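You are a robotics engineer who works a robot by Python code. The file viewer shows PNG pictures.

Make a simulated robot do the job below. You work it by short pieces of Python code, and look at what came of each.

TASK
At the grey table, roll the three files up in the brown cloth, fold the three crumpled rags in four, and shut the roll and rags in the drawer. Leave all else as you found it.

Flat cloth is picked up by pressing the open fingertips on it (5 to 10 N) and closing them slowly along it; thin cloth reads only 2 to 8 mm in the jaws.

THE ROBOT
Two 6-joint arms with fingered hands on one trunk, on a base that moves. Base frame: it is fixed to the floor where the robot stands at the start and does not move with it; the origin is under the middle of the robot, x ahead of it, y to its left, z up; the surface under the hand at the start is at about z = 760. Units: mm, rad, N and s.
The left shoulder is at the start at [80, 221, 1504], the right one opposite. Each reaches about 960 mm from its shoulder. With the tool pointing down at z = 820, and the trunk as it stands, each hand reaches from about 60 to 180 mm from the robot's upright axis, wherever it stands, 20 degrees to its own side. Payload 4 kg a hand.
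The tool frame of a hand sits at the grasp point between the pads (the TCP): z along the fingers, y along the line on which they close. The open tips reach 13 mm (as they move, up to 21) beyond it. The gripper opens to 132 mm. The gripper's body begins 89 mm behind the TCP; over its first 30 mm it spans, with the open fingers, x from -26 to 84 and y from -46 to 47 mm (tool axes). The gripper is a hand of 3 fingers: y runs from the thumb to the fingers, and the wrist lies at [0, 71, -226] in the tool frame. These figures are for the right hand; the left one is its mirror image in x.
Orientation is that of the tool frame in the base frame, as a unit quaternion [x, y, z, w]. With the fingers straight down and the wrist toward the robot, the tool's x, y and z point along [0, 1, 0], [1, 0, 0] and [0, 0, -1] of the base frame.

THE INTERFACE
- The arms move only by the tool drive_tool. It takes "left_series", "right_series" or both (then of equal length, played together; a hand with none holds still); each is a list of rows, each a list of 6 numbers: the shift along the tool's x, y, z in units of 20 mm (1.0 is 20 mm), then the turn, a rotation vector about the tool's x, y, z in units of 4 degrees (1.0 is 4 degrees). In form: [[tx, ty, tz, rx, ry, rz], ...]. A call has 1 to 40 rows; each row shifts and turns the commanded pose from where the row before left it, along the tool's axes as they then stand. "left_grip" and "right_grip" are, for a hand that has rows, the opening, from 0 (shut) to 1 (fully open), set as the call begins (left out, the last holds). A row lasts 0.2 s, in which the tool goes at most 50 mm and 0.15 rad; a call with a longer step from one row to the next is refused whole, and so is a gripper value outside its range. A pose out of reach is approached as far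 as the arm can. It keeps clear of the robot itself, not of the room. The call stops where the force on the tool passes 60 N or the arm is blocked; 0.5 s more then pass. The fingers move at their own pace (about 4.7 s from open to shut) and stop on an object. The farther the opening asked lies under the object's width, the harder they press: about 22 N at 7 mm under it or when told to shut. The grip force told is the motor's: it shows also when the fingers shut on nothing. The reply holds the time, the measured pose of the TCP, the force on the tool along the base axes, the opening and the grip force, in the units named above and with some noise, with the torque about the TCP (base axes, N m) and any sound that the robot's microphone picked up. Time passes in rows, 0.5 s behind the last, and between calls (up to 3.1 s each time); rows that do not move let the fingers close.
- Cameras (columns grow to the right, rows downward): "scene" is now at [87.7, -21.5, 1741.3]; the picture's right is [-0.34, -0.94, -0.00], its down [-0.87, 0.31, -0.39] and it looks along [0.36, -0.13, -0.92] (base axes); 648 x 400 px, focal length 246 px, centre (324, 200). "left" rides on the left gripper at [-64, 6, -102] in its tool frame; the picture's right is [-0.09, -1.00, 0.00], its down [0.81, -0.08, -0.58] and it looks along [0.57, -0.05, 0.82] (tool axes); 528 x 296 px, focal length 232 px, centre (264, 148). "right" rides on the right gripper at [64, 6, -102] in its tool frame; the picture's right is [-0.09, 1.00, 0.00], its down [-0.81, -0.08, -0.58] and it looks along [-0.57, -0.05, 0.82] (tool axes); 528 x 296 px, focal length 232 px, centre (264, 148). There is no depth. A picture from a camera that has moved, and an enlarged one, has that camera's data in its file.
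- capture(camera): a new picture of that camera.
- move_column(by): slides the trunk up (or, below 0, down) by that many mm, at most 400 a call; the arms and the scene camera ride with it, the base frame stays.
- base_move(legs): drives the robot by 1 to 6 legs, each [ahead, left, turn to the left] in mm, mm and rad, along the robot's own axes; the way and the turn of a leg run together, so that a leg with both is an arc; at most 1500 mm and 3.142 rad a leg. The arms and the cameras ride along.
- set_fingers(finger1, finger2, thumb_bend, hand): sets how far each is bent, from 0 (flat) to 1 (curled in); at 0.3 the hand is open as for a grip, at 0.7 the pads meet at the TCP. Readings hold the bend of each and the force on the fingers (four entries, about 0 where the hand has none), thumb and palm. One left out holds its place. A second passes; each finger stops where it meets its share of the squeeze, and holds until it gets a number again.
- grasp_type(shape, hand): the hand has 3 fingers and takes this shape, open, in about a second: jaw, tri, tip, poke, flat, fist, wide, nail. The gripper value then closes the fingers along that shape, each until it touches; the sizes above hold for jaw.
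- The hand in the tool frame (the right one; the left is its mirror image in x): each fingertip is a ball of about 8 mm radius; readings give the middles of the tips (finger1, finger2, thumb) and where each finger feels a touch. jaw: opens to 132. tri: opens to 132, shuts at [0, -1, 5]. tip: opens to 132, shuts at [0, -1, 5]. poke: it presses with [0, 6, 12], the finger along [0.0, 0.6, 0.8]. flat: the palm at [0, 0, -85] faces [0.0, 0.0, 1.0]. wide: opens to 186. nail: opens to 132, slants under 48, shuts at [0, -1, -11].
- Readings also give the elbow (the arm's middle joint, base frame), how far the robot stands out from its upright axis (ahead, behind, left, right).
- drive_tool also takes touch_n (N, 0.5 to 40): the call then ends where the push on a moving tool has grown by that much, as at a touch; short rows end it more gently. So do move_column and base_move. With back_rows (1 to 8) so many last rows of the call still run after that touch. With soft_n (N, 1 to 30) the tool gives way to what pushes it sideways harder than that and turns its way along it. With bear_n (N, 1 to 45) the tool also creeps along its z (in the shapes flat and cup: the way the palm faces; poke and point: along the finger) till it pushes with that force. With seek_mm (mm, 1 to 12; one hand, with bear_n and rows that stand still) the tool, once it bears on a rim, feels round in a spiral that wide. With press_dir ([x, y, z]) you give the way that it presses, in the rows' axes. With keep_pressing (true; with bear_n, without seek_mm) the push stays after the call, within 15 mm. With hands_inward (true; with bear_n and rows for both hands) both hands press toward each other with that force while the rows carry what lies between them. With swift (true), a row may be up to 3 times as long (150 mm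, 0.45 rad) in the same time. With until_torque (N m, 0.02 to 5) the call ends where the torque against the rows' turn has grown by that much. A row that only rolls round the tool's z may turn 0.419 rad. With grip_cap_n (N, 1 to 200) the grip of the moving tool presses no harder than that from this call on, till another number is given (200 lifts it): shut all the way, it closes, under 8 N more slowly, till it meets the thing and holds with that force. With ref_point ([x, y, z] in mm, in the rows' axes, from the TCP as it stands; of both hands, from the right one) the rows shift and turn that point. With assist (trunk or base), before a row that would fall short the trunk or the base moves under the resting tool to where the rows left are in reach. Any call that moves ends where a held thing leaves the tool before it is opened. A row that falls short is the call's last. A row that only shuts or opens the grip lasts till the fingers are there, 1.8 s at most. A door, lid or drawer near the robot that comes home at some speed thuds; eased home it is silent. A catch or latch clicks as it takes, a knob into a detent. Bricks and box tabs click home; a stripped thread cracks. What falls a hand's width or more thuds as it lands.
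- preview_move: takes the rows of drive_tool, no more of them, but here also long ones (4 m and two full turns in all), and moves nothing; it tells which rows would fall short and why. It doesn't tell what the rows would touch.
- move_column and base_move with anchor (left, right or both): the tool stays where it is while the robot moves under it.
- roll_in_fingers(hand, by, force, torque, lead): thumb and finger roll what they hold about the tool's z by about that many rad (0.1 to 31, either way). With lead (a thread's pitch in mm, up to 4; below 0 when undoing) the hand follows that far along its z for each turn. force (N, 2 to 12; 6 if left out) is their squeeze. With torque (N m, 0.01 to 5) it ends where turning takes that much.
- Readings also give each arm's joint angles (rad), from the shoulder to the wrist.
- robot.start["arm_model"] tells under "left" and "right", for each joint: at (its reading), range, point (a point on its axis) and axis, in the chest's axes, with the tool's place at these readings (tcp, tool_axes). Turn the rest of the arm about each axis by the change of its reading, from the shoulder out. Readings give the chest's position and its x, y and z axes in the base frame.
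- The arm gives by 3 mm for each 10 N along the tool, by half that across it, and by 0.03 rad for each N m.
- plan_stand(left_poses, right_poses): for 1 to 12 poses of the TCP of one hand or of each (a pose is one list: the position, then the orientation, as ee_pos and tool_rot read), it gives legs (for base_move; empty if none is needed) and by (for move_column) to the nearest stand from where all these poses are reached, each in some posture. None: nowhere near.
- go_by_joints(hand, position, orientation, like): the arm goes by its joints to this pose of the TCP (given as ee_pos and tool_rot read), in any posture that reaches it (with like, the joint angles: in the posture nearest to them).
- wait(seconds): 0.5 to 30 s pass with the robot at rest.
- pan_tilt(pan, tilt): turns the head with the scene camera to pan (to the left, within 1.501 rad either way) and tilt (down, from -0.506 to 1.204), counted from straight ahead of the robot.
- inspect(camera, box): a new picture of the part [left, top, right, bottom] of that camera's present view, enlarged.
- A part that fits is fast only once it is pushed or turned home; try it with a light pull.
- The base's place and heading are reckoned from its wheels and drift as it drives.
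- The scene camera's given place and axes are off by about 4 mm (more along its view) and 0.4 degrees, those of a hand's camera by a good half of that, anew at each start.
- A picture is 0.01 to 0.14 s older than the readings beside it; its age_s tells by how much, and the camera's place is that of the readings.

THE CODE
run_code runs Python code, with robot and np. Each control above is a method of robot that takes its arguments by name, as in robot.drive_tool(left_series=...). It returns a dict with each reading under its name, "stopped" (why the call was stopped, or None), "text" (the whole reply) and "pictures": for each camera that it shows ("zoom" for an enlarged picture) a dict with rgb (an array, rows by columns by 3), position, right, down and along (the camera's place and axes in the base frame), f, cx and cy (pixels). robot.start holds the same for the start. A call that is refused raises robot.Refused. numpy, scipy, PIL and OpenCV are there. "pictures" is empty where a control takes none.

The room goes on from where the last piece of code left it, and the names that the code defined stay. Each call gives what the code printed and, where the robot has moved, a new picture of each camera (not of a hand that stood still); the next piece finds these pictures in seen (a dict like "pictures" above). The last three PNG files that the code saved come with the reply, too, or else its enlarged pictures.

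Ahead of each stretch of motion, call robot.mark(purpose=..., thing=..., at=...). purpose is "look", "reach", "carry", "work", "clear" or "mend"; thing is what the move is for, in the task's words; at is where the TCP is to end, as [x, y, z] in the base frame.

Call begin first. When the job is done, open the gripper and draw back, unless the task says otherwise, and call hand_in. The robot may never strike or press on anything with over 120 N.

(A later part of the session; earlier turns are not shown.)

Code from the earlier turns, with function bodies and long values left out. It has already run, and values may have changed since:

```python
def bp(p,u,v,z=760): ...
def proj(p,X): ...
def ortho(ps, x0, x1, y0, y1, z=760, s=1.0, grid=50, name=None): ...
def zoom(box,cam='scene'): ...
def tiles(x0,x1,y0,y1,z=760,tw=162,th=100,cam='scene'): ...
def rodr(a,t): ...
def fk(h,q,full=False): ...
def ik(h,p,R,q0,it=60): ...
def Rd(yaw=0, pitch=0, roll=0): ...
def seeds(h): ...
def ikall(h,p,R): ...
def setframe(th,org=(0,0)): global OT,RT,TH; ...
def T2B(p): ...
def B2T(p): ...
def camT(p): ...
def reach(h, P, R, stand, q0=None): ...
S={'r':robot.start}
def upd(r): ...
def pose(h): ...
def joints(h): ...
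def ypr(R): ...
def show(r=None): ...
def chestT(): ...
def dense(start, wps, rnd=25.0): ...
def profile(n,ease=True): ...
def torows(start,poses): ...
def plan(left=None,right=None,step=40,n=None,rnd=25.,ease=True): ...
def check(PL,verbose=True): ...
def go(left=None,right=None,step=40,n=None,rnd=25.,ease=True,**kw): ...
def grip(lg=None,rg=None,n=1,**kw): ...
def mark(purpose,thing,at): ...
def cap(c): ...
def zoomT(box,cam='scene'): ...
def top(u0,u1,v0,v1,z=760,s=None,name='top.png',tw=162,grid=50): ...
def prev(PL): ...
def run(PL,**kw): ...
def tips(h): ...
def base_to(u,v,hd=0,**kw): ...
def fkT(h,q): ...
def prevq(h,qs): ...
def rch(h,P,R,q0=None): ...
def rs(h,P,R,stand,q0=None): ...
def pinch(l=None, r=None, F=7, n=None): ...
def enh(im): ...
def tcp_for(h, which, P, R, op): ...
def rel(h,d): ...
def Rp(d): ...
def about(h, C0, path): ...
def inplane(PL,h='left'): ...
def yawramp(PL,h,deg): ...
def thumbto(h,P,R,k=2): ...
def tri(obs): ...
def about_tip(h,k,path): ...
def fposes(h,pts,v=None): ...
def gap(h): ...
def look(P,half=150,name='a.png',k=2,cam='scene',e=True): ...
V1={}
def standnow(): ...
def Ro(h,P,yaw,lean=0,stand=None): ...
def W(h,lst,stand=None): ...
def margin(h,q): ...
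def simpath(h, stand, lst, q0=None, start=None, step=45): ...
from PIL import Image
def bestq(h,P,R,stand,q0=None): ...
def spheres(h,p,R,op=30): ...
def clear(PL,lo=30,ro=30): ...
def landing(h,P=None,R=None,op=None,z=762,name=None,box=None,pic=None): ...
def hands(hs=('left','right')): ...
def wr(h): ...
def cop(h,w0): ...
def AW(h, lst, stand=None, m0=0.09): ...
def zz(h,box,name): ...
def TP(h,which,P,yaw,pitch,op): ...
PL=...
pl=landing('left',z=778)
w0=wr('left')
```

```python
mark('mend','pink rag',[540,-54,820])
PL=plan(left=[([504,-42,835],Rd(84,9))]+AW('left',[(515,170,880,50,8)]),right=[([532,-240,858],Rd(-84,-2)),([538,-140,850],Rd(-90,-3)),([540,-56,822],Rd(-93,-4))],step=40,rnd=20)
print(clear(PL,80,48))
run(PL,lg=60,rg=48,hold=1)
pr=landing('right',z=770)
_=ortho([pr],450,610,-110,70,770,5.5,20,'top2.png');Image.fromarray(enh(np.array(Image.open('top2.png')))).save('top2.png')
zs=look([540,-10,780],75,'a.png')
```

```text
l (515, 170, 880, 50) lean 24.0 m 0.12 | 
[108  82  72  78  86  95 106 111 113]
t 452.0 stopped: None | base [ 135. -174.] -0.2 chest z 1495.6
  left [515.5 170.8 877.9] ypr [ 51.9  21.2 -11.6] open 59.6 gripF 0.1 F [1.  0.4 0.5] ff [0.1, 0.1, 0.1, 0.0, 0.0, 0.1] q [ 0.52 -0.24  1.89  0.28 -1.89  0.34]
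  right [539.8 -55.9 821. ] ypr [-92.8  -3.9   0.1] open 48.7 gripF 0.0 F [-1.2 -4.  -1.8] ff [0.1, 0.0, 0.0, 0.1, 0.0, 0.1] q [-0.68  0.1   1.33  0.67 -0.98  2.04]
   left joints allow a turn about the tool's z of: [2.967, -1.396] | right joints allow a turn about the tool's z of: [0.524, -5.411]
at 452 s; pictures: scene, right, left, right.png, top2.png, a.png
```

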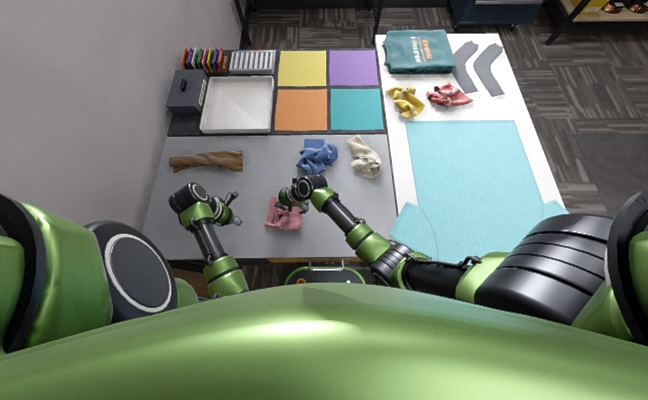

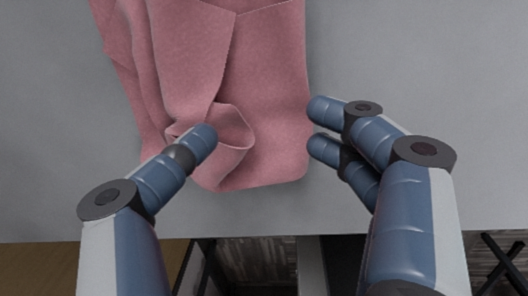

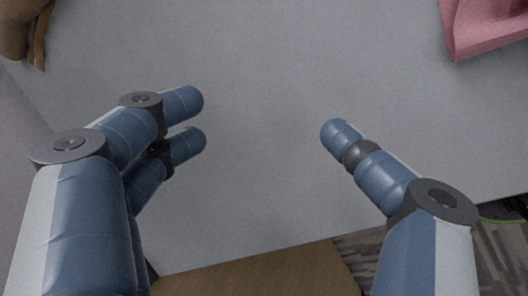

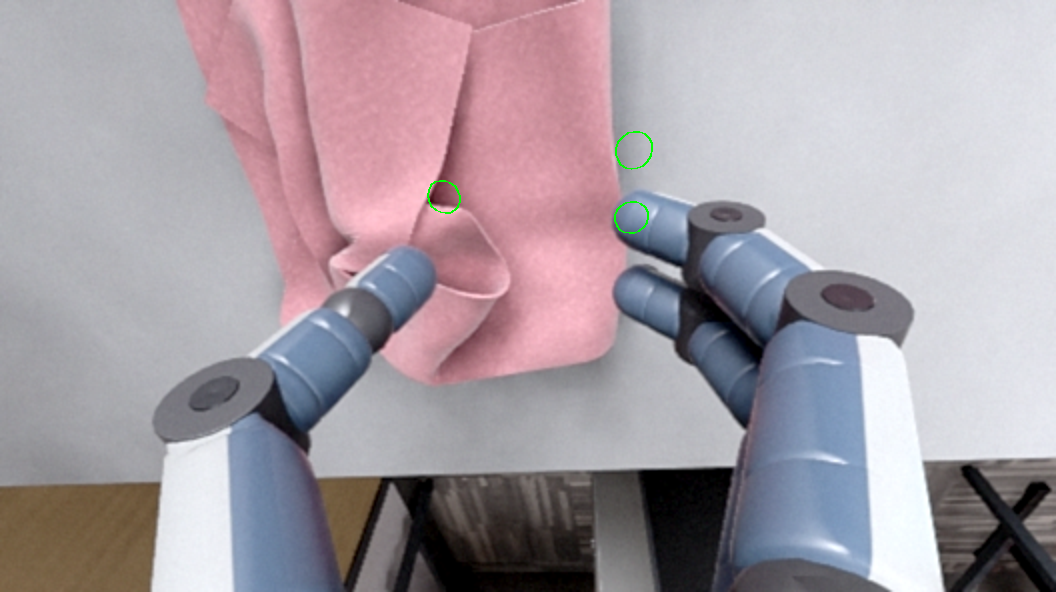

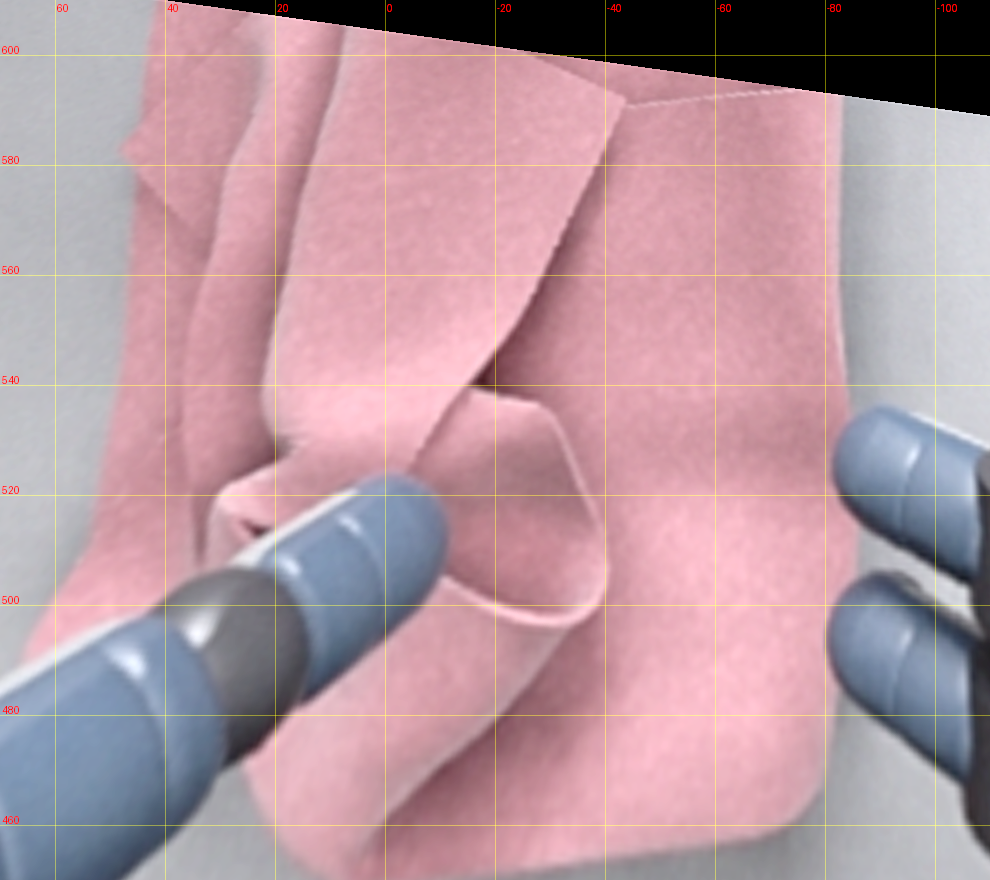

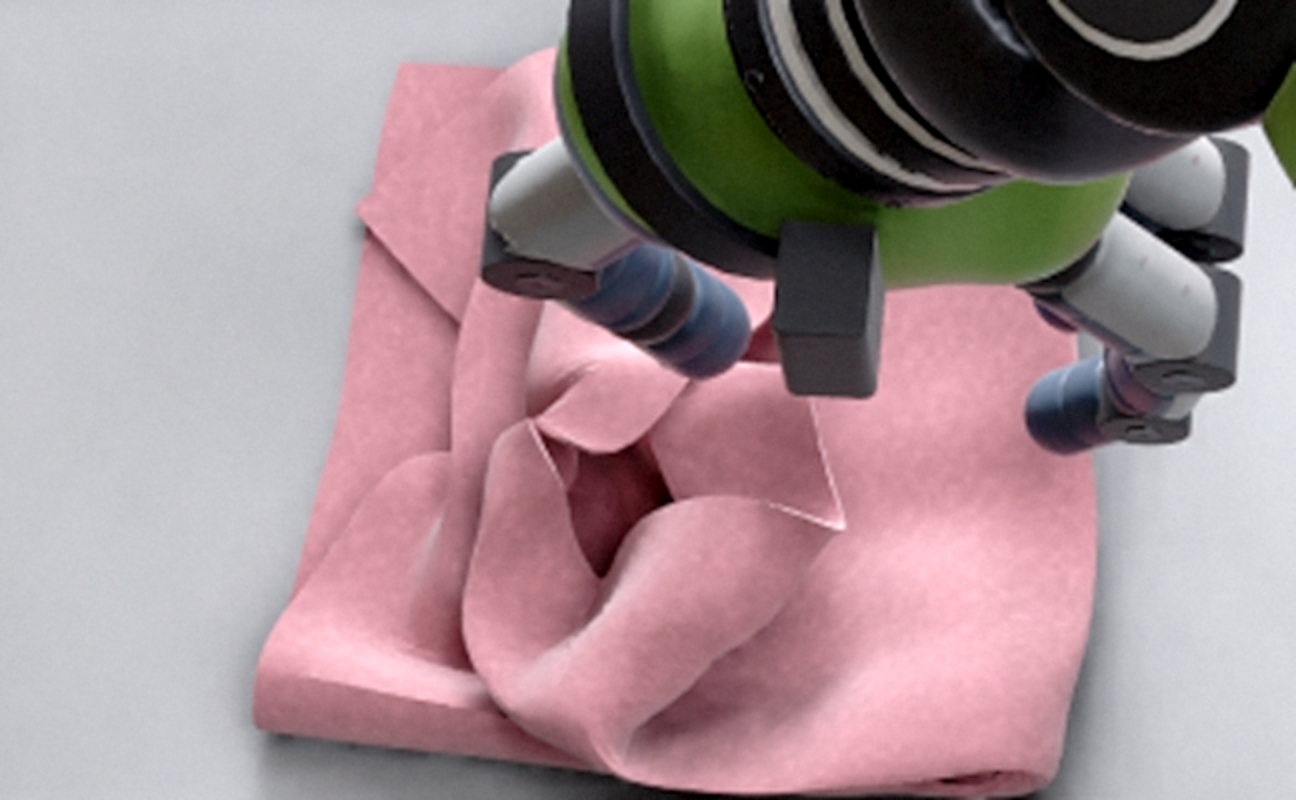

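```python
mark('mend','pink rag',[541,-62,776])
go(right=[([541,-68,805],Rd(-91,-4)),([541,-67,786],Rd(-91,-4)),([541,-62,782],Rd(-91,-4)),([541,-62,777],Rd(-91,-4))],step=14,rnd=4,rg=44)
print(tips('right').round(1))
pinch(r=44,F=7)
print(S['r']['right_fingertips']);hands(['right']);zs=look([540,-30,780],75,'a.png')
```

```text
t 453.9 stopped: None | base [ 135. -174.] -0.2 chest z 1495.6
  left [515.4 170.3 878.3] ypr [ 51.9  21.2 -11.6] open 59.6 gripF 0.1 F [1.  0.5 0.5] ff [0.1, 0.1, 0.0, 0.0, 0.0, 0.0] q [ 0.52 -0.24  1.89  0.28 -1.89  0.34]
  right [541.3 -62.3 777.1] ypr [-91.2  -3.8  -0. ] open 44.1 gripF 0.1 F [-1.7 -4.7 -2.4] ff [0.1, 0.0, 0.0, 0.0, 0.1, 0.0] q [-0.66  0.14  1.15  0.75 -0.9   1.89]
   right joints allow a turn about the tool's z of: [0.698, -5.411]
[[552.3 -92.4 769.8]
 [528.4 -91.6 769.8]
 [542.  -32.1 775.2]]
t 454.7 stopped: None | base [ 135. -174.] -0.2 chest z 1495.8
  left [514.7 169.8 878.7] ypr [ 51.9  21.2 -11.6] open 59.6 gripF 0.1 F [1.3 0.6 0.5] ff [0.0, 0.0, 0.1, 0.0, 0.0, 0.1] q [ 0.52 -0.24  1.89  0.28 -1.89  0.34]
  right [541.3 -61.7 775.9] ypr [-91.3  -3.5   0. ] open 45.1 gripF 0.2 F [-4.6 -6.9 10.4] ff [5.4, 6.6, 0.1, 0.0, 0.1, 0.0] q [-0.67  0.15  1.13  0.75 -0.9   1.89]
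   right joints allow a turn about the tool's z of: [0.698, -1.92]
t 457.5 stopped: None | base [ 135. -174.] -0.2 chest z 1495.7
  left [515.4 170.  878.5] ypr [ 51.9  21.2 -11.6] open 59.6 gripF 0.0 F [0.9 0.6 0.3] ff [0.1, 0.0, 0.0, 0.0, 0.0, 0.0] q [ 0.52 -0.24  1.89  0.28 -1.89  0.34]
  right [542.4 -60.8 775.1] ypr [-91.3  -4.1   0.1] open 11.3 gripF 12.4 F [-1.9 -6.3  7.4] ff [0.0, 2.2, 0.0, 0.1, 0.0, 0.1] q [-0.66  0.15  1.13  0.77 -0.89  1.87]
   right joints allow a turn about the tool's z of: [0.698, -2.094]
[[12.2, 3.7, 5.0], [-12.0, 4.4, 6.3], [0.1, -25.1, 4.0]]
gaps 77.7 29.2
at 458 s; pictures: scene, right, right.png, a.png
```

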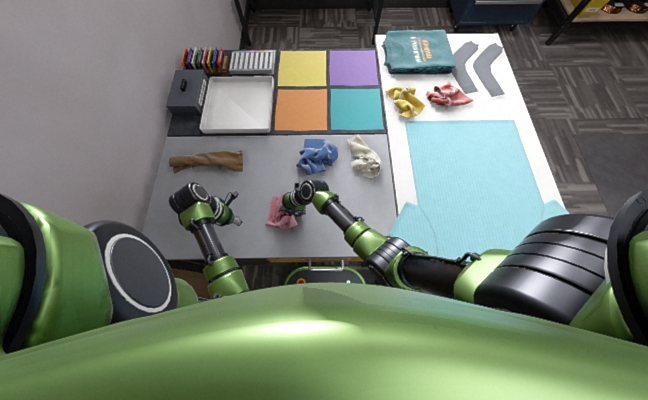

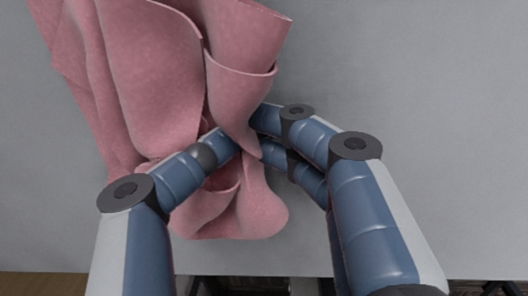

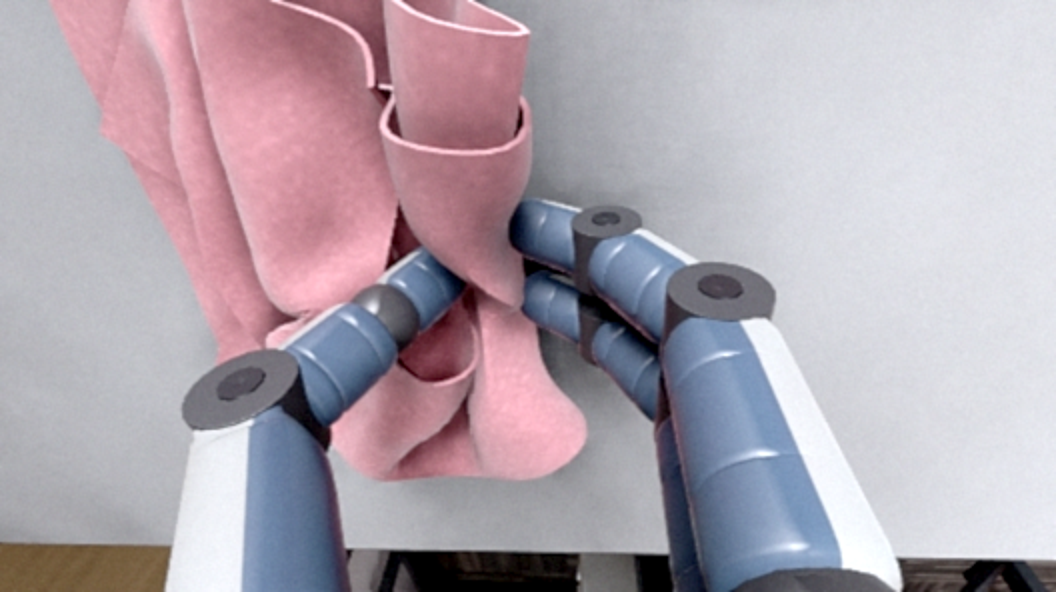

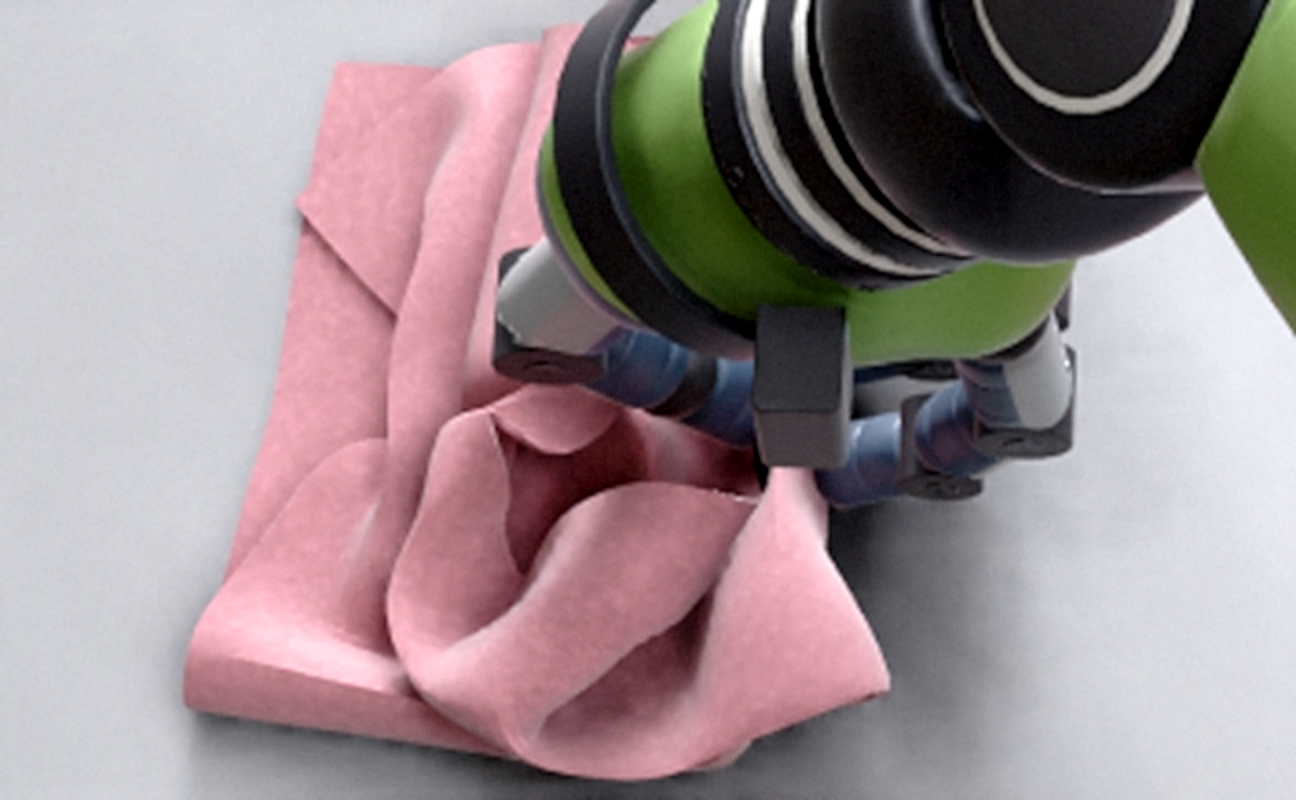

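```python
mark('mend','pink rag',[540,-130,950])
go(right=AW('right',[(542,-58,800,-91),(542,-60,860,-91),(540,-130,950,-90)]),step=24,rnd=20)
print(S['r']['right_fingertips']);hands(['right']);zs=look([540,-130,880],90,'a.png')
```

```text
r (542, -58, 800, -91) lean 0.0 m 0.81 | r (542, -60, 860, -91) lean 0.0 m 0.81 | r (540, -130, 950, -90) lean 0.0 m 0.48 | 
t 460.6 stopped: None | base [ 135. -174.] -0.2 chest z 1495.6
  left [515.4 170.2 878.4] ypr [ 51.9  21.2 -11.6] open 59.6 gripF 0.0 F [1.1 0.9 0.3] ff [0.0, 0.1, 0.0, 0.0, 0.0, 0.0] q [ 0.52 -0.24  1.89  0.28 -1.89  0.34]
  right [ 539.4 -130.3  946.1] ypr [-89.7   0.4   0.2] open 9.7 gripF 22.4 F [-2.2 -4.  -2.6] ff [0.1, 0.0, 0.1, 0.0, 0.1, 0.0] q [-0.56  0.    1.83  0.58 -1.45  2.16]
   right joints allow a turn about the tool's z of: [0.698, -0.873]
[[12.2, -0.8, 2.7], [-11.6, 2.2, 3.6], [0.7, -18.7, 2.0]]
gaps 77.7 19.4
at 461 s; pictures: scene, right, right.png, a.png
```

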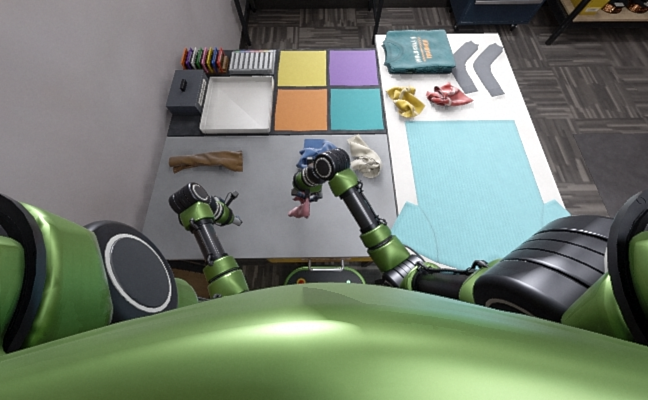

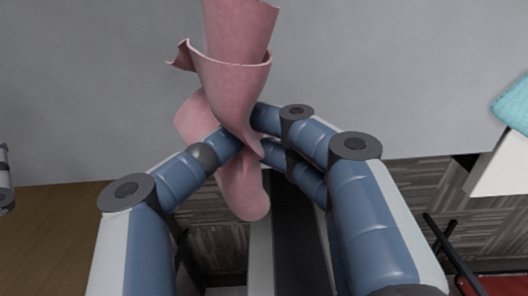

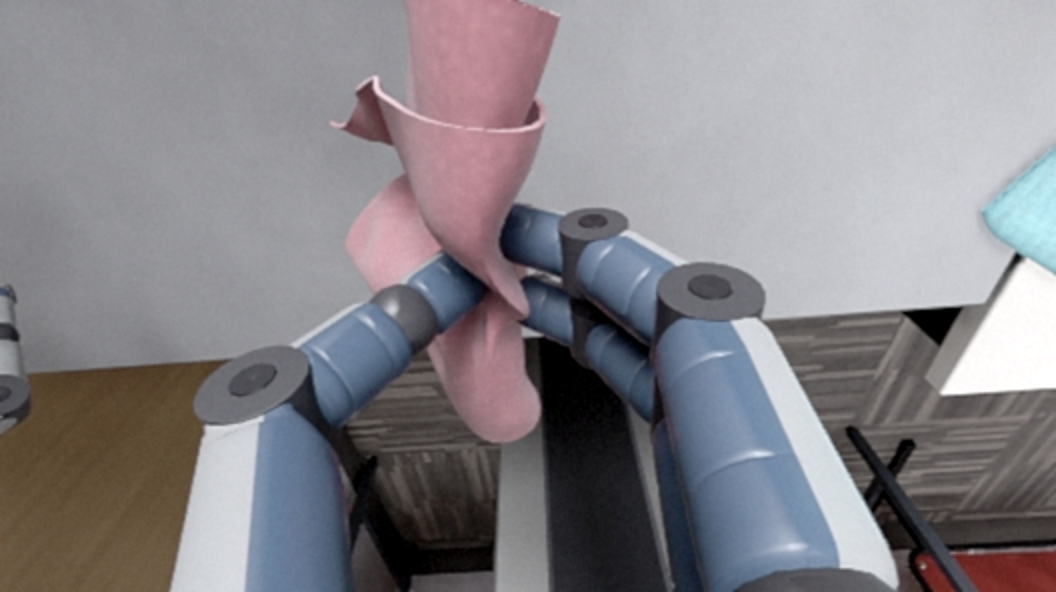

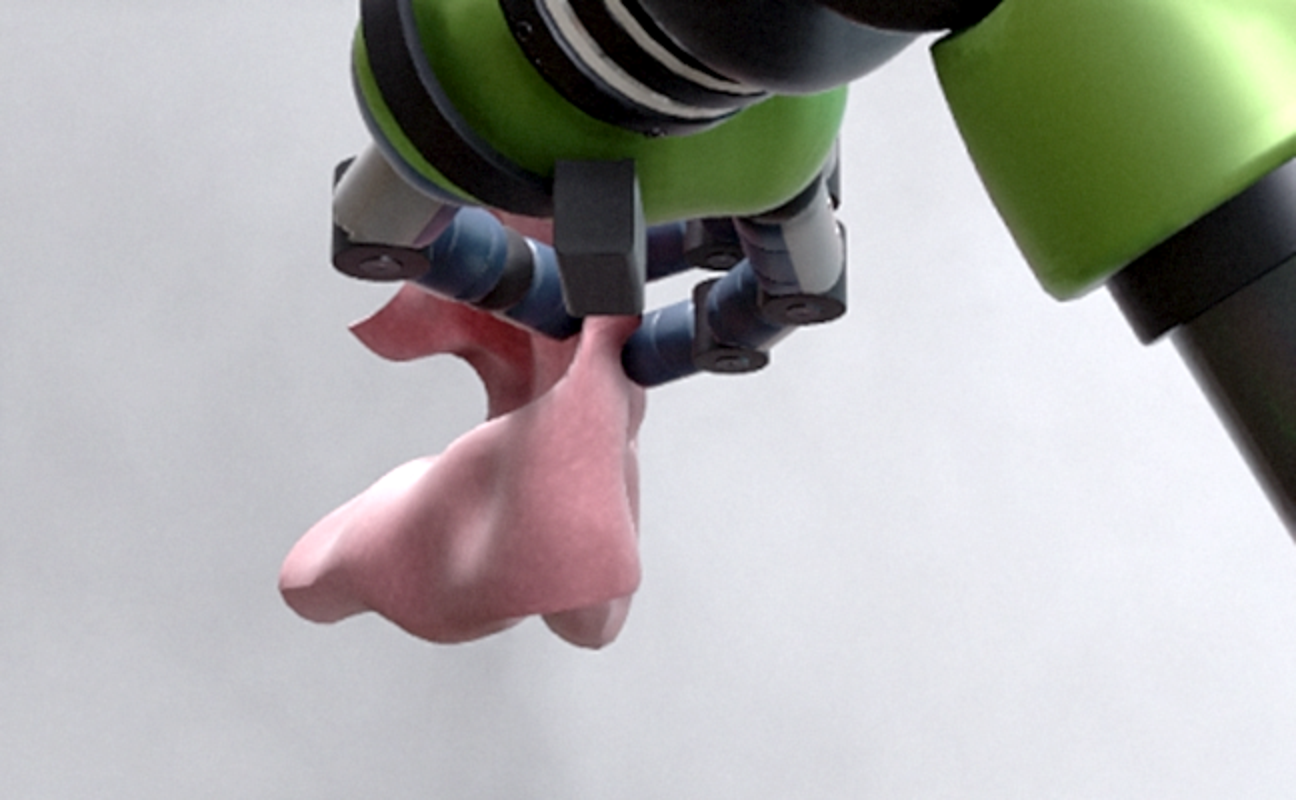

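```python
PL=plan(right=[([525,-185,912],Rd(-90,-12)),([512,-255,850],Rd(-90,-28)),([503,-305,805],Rd(-90,-36)),([500,-335,786],Rd(-90,-38))],step=24,rnd=20)
print(prev(PL))
mark('carry','pink rag',[500,-335,786])
run(PL)
print(tips('right').round(1));hands(['right']);_=top(400,620,-400,-160,name='top.png',tw=81)
```

```text
[]
t 464.6 stopped: None | base [ 135. -174.] -0.2 chest z 1495.6
  left [515.4 169.7 878.5] ypr [ 51.9  21.2 -11.5] open 59.6 gripF 0.1 F [1.2 0.8 0.6] ff [0.1, 0.0, 0.0, 0.0, 0.1, 0.0] q [ 0.52 -0.24  1.89  0.28 -1.89  0.34]
  right [ 499.4 -334.6  786. ] ypr [-90.3 -38.   -0.3] open 9.7 gripF 21.8 F [-2.3 -2.9 -2.3] ff [0.1, 0.0, 0.0, 0.0, 0.1, 0.1] q [ 0.43 -0.02  1.08  1.17 -1.83  0.96]
   right joints allow a turn about the tool's z of: [1.745, -0.524]
[[ 511.4 -333.   784.6]
 [ 487.9 -333.7  782. ]
 [ 499.1 -318.2  796.3]]
gaps 77.7 19.9
at 465 s; pictures: scene, right, right.png, top.png
```

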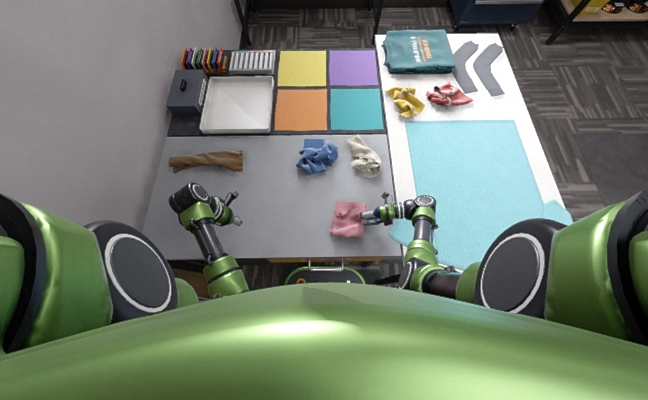

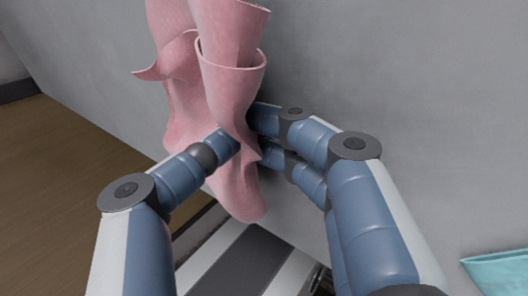

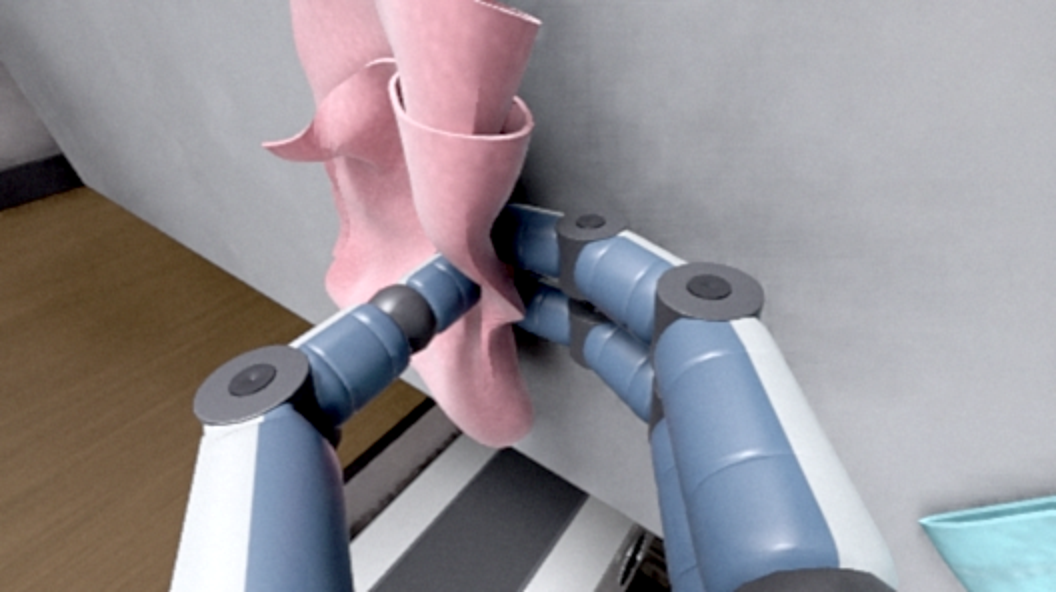

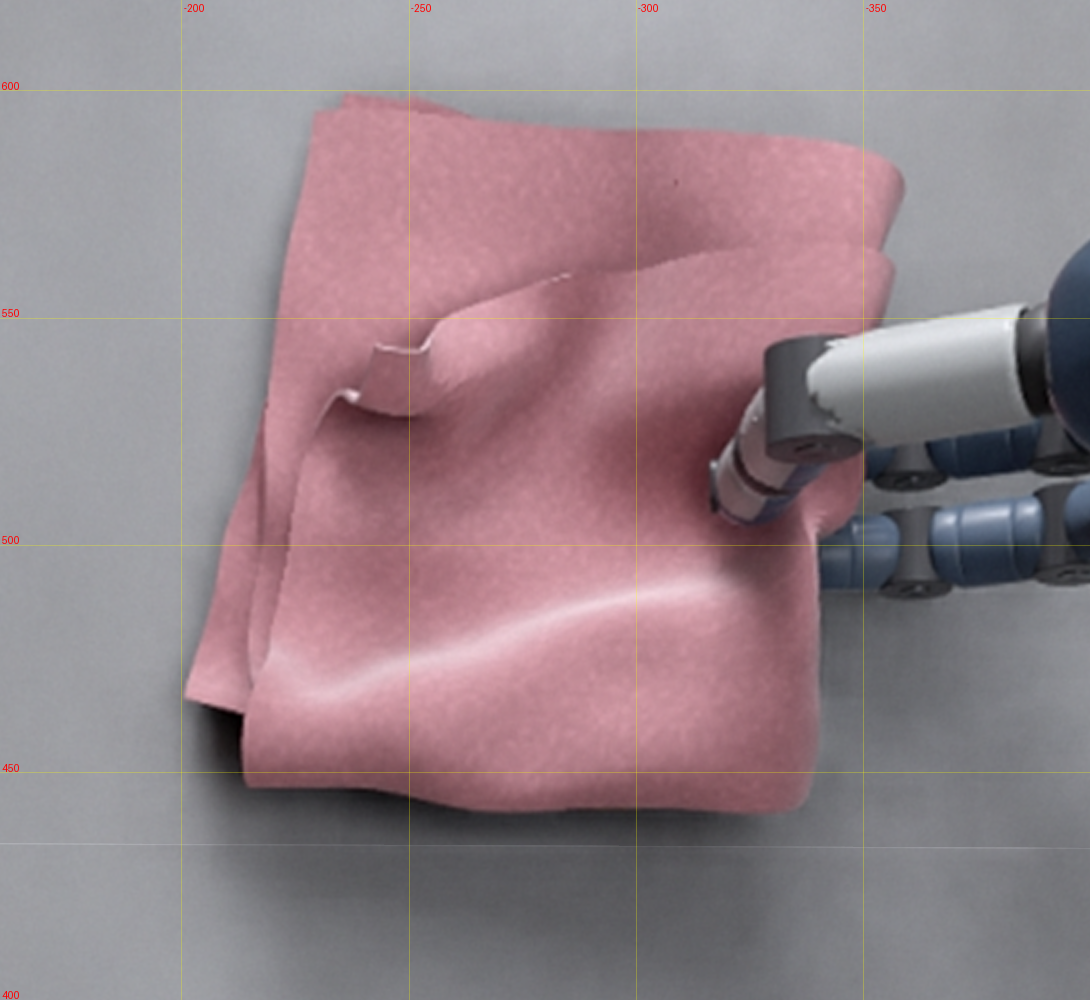

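```python
mark('clear','pink rag',[510,-390,850])
go(right=[([500,-337,787],Rd(-90,-38))],n=2,ease=False,rg=34)
go(right=[([500,-372,800],Rd(-90,-32)),([520,-400,865],Ro('right',[520,-400,865],-65,12))],step=30,rnd=15)
hands(['right']);_=top(400,620,-400,-160,name='top.png',tw=81)
```

```text
t 465.5 stopped: None | base [ 135. -174.] -0.2 chest z 1495.6
  left [515.4 169.7 878.6] ypr [ 51.9  21.2 -11.6] open 59.6 gripF 0.0 F [1.3 0.7 0.5] ff [0.0, 0.1, 0.1, 0.1, 0.1, 0.0] q [ 0.52 -0.24  1.89  0.28 -1.89  0.34]
  right [ 500.4 -336.7  787.1] ypr [-89.8 -38.1   0.3] open 35.3 gripF 0.0 F [-1.9 -2.9 -2.1] ff [0.2, 0.4, 0.0, 0.0, 0.0, 0.0] q [ 0.44 -0.02  1.08  1.17 -1.84  0.96]
   right joints allow a turn about the tool's z of: [1.745, -0.524]
t 468.3 stopped: None | base [ 135. -174.] -0.2 chest z 1495.6
  left [515.4 169.9 878.5] ypr [ 51.9  21.2 -11.6] open 59.6 gripF 0.1 F [1.  0.6 0.4] ff [0.1, 0.0, 0.0, 0.1, 0.0, 0.1] q [ 0.52 -0.24  1.89  0.28 -1.89  0.34]
  right [ 520.2 -399.8  864.4] ypr [-65.7   4.6  10.9] open 36.1 gripF 0.1 F [-1.5 -2.8 -1.4] ff [0.1, 0.0, 0.0, 0.0, 0.1, 0.1] q [ 0.22 -0.23  1.82  0.6  -1.83  0.93]
   right joints allow a turn about the tool's z of: [1.92, -0.349]
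gaps 77.7 52.1
at 468 s; pictures: scene, right, right.png, top.png
```

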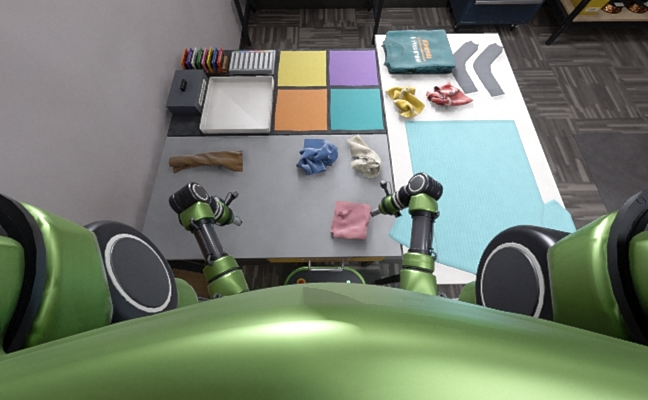

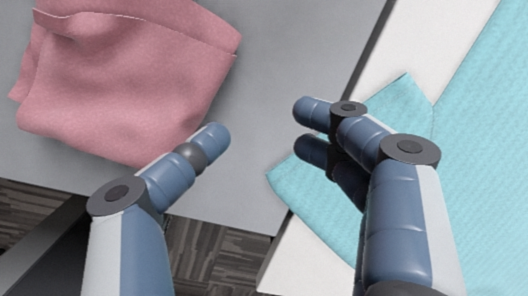

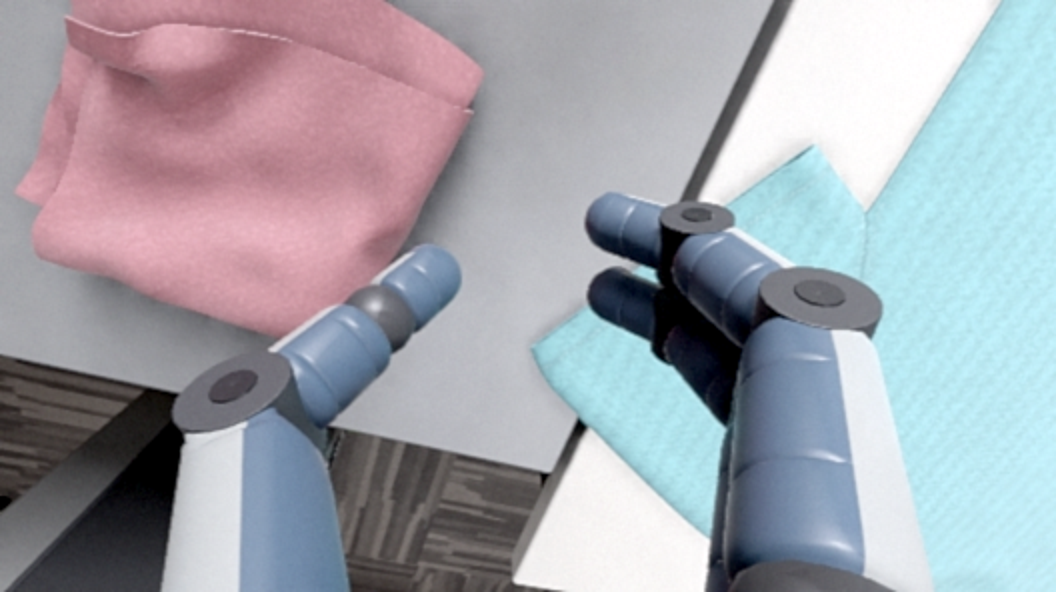

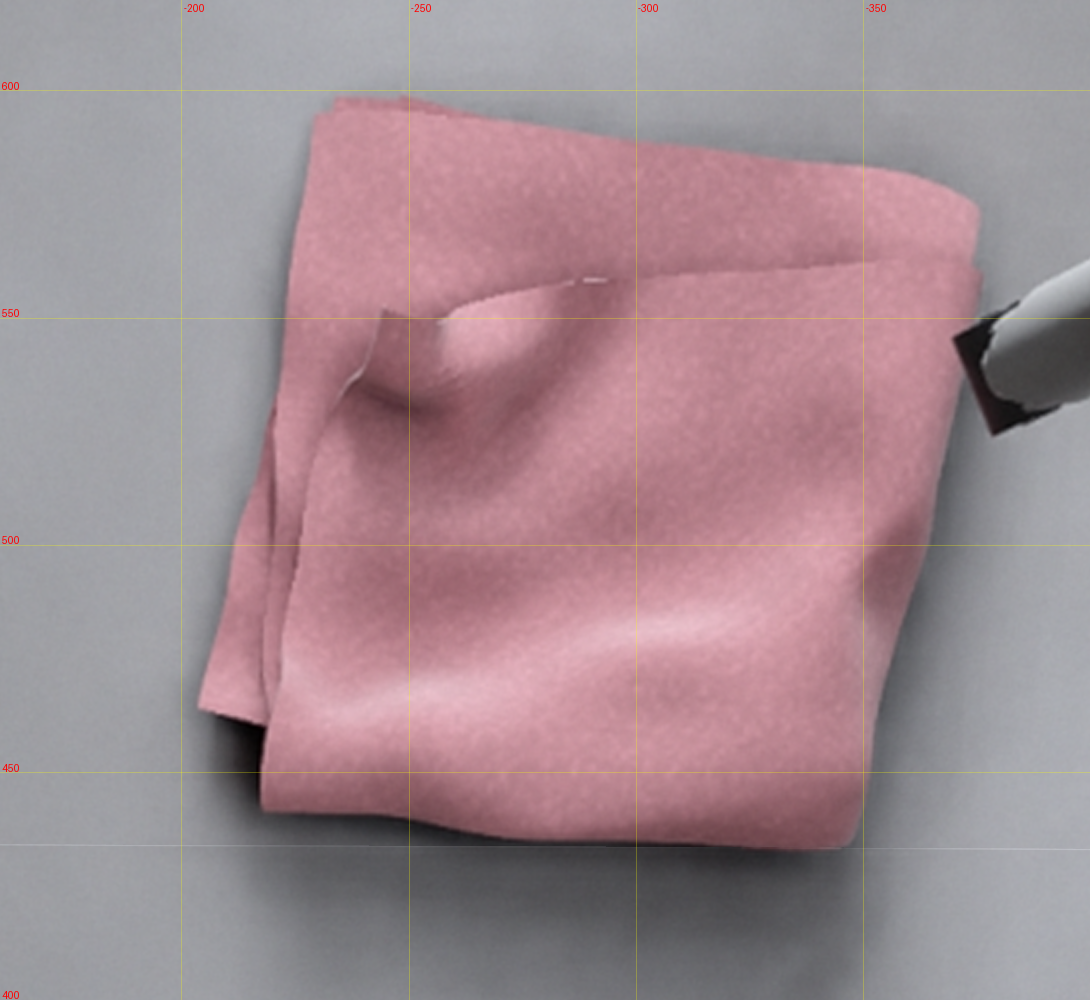

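```python
V3={}
V3['blue']=look([815,-155,780],85,'b3.png')
Image.fromarray(enh(V1['blue']['rgb'])).resize((1296,800),Image.BICUBIC).save('b1.png')
_=top(700,940,-280,-30,z=775,name='top.png',tw=81)
```

```text
at 468 s; pictures: b3.png, b1.png, top.png
```

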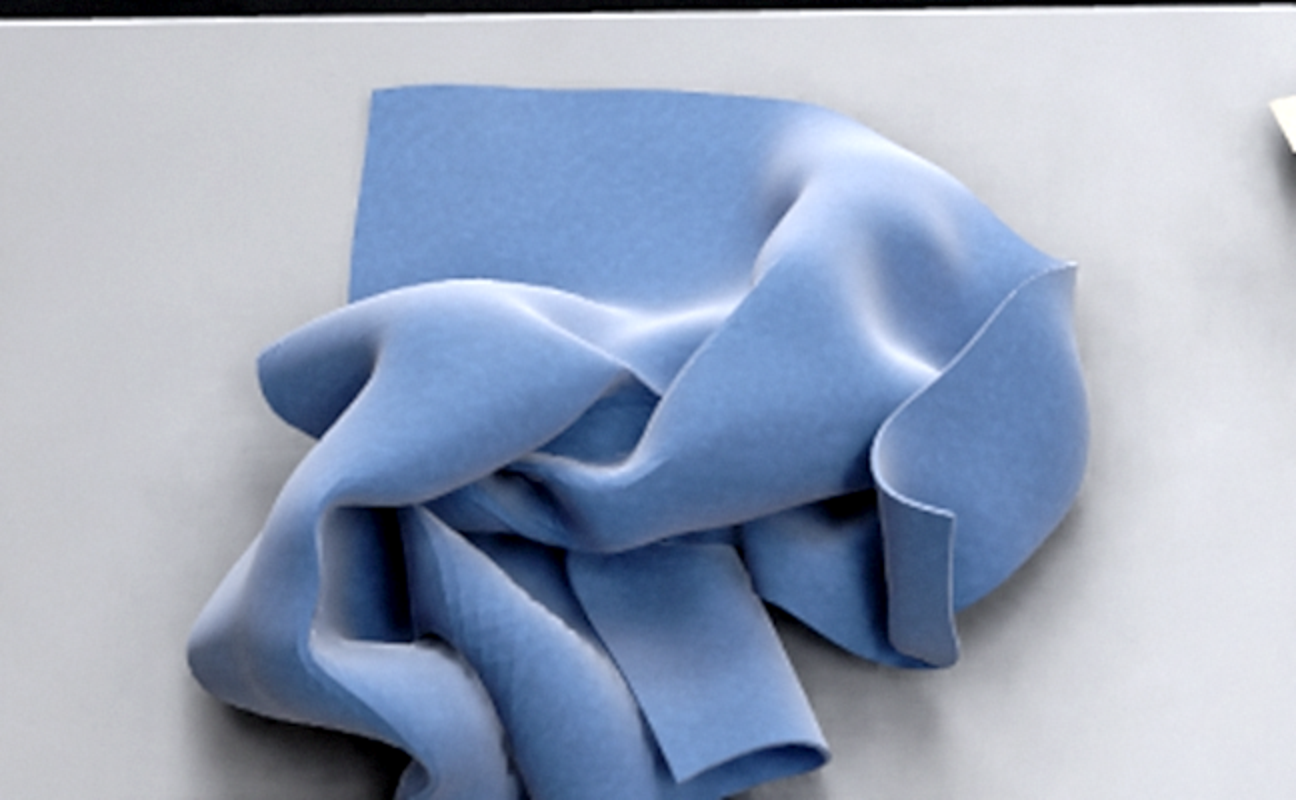

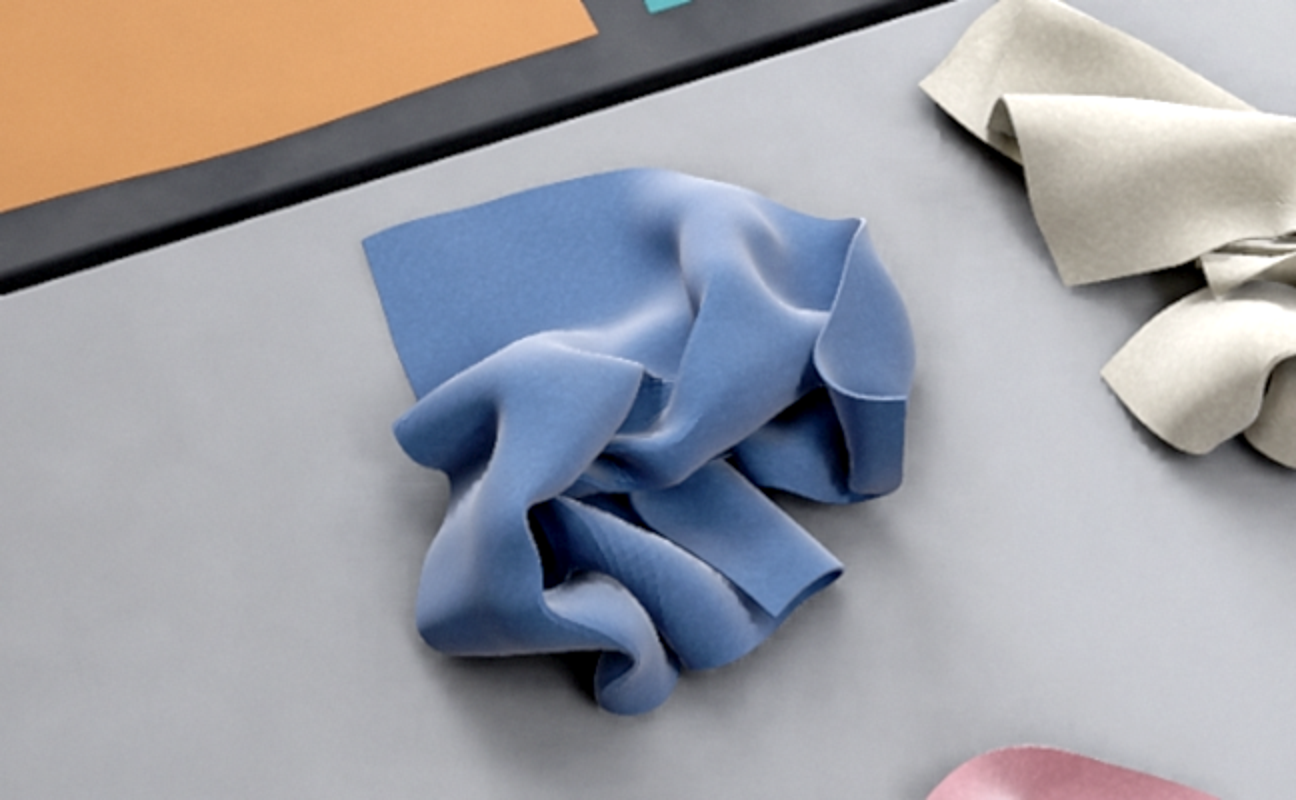

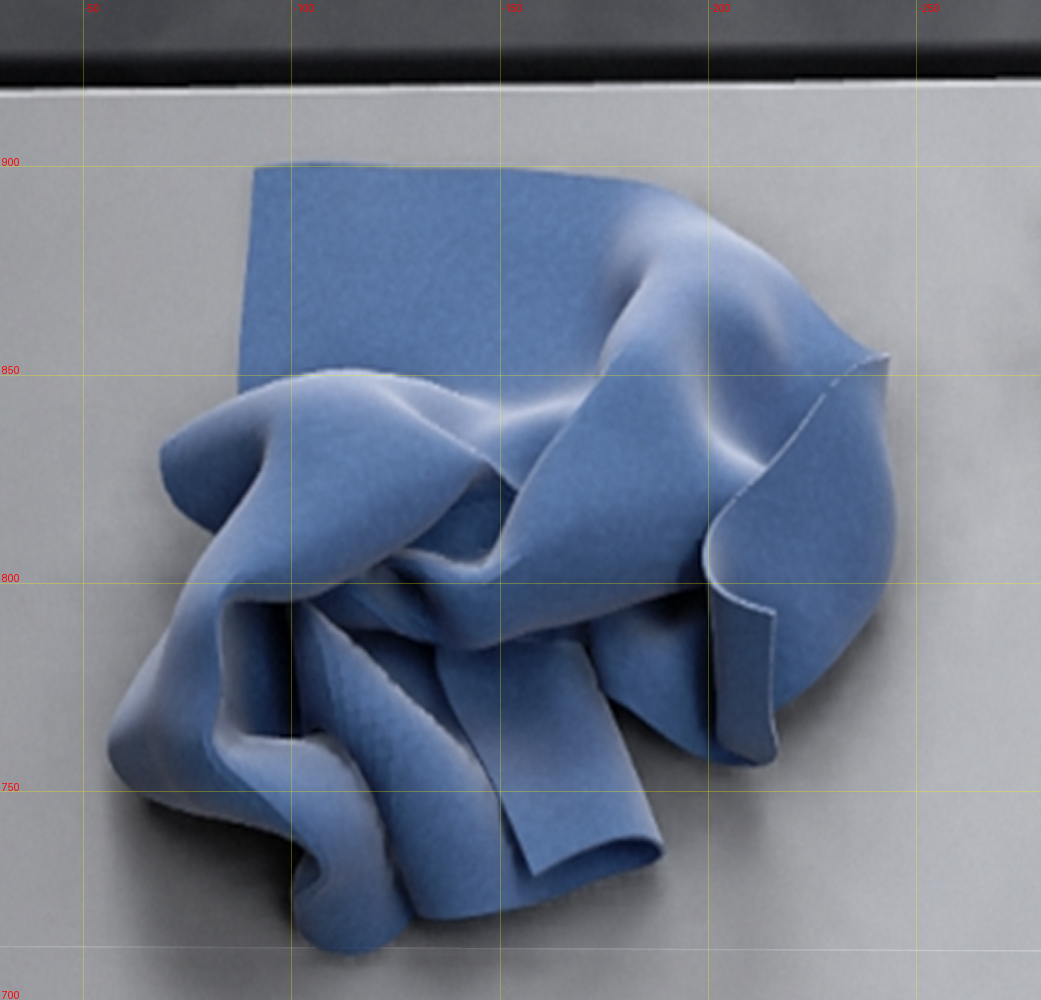

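```python
a,b=V3['blue'],V1['blue']
for n,p1,p2 in [('P',(373,90),(362,241)),('Q',(955,514),(906,398)),('bend',(873,455),(815,360)),('turn',(1076,263),(864,218)),('Qfoot',(957,660),(903,490)),('R',(679,781),(779,616)),('ridge',(630,370),(643,363))]:
    print(n,tri([(a,p1[0]/2,p1[1]/2),(b,p2[0]/2,p2[1]/2)]))
V3['beige']=look([810,-365,780],100,'b3.png')
Image.fromarray(enh(V1['beige']['rgb'])).resize((1296,800),Image.BICUBIC).save('b1.png')
_=top(690,940,-480,-260,z=775,name='top.png',tw=81)
```

```text
P (array([911. , -90.4, 762.1]), [1.8, 1.8])
Q (array([ 774.2, -215.4,  810.7]), [2.0, 2.0])
bend (array([ 801.2, -200. ,  793.9]), [4.5, 4.5])
turn (array([ 853.9, -243.5,  780.3]), [2.1, 2.1])
Qfoot (array([ 760.7, -216.7,  774.2]), [1.7, 1.7])
R (array([ 729.9, -159.1,  780.5]), [2.2, 2.2])
ridge (array([ 819.9, -149. ,  794. ]), [2.9, 2.9])
at 468 s; pictures: b3.png, b1.png, top.png
```

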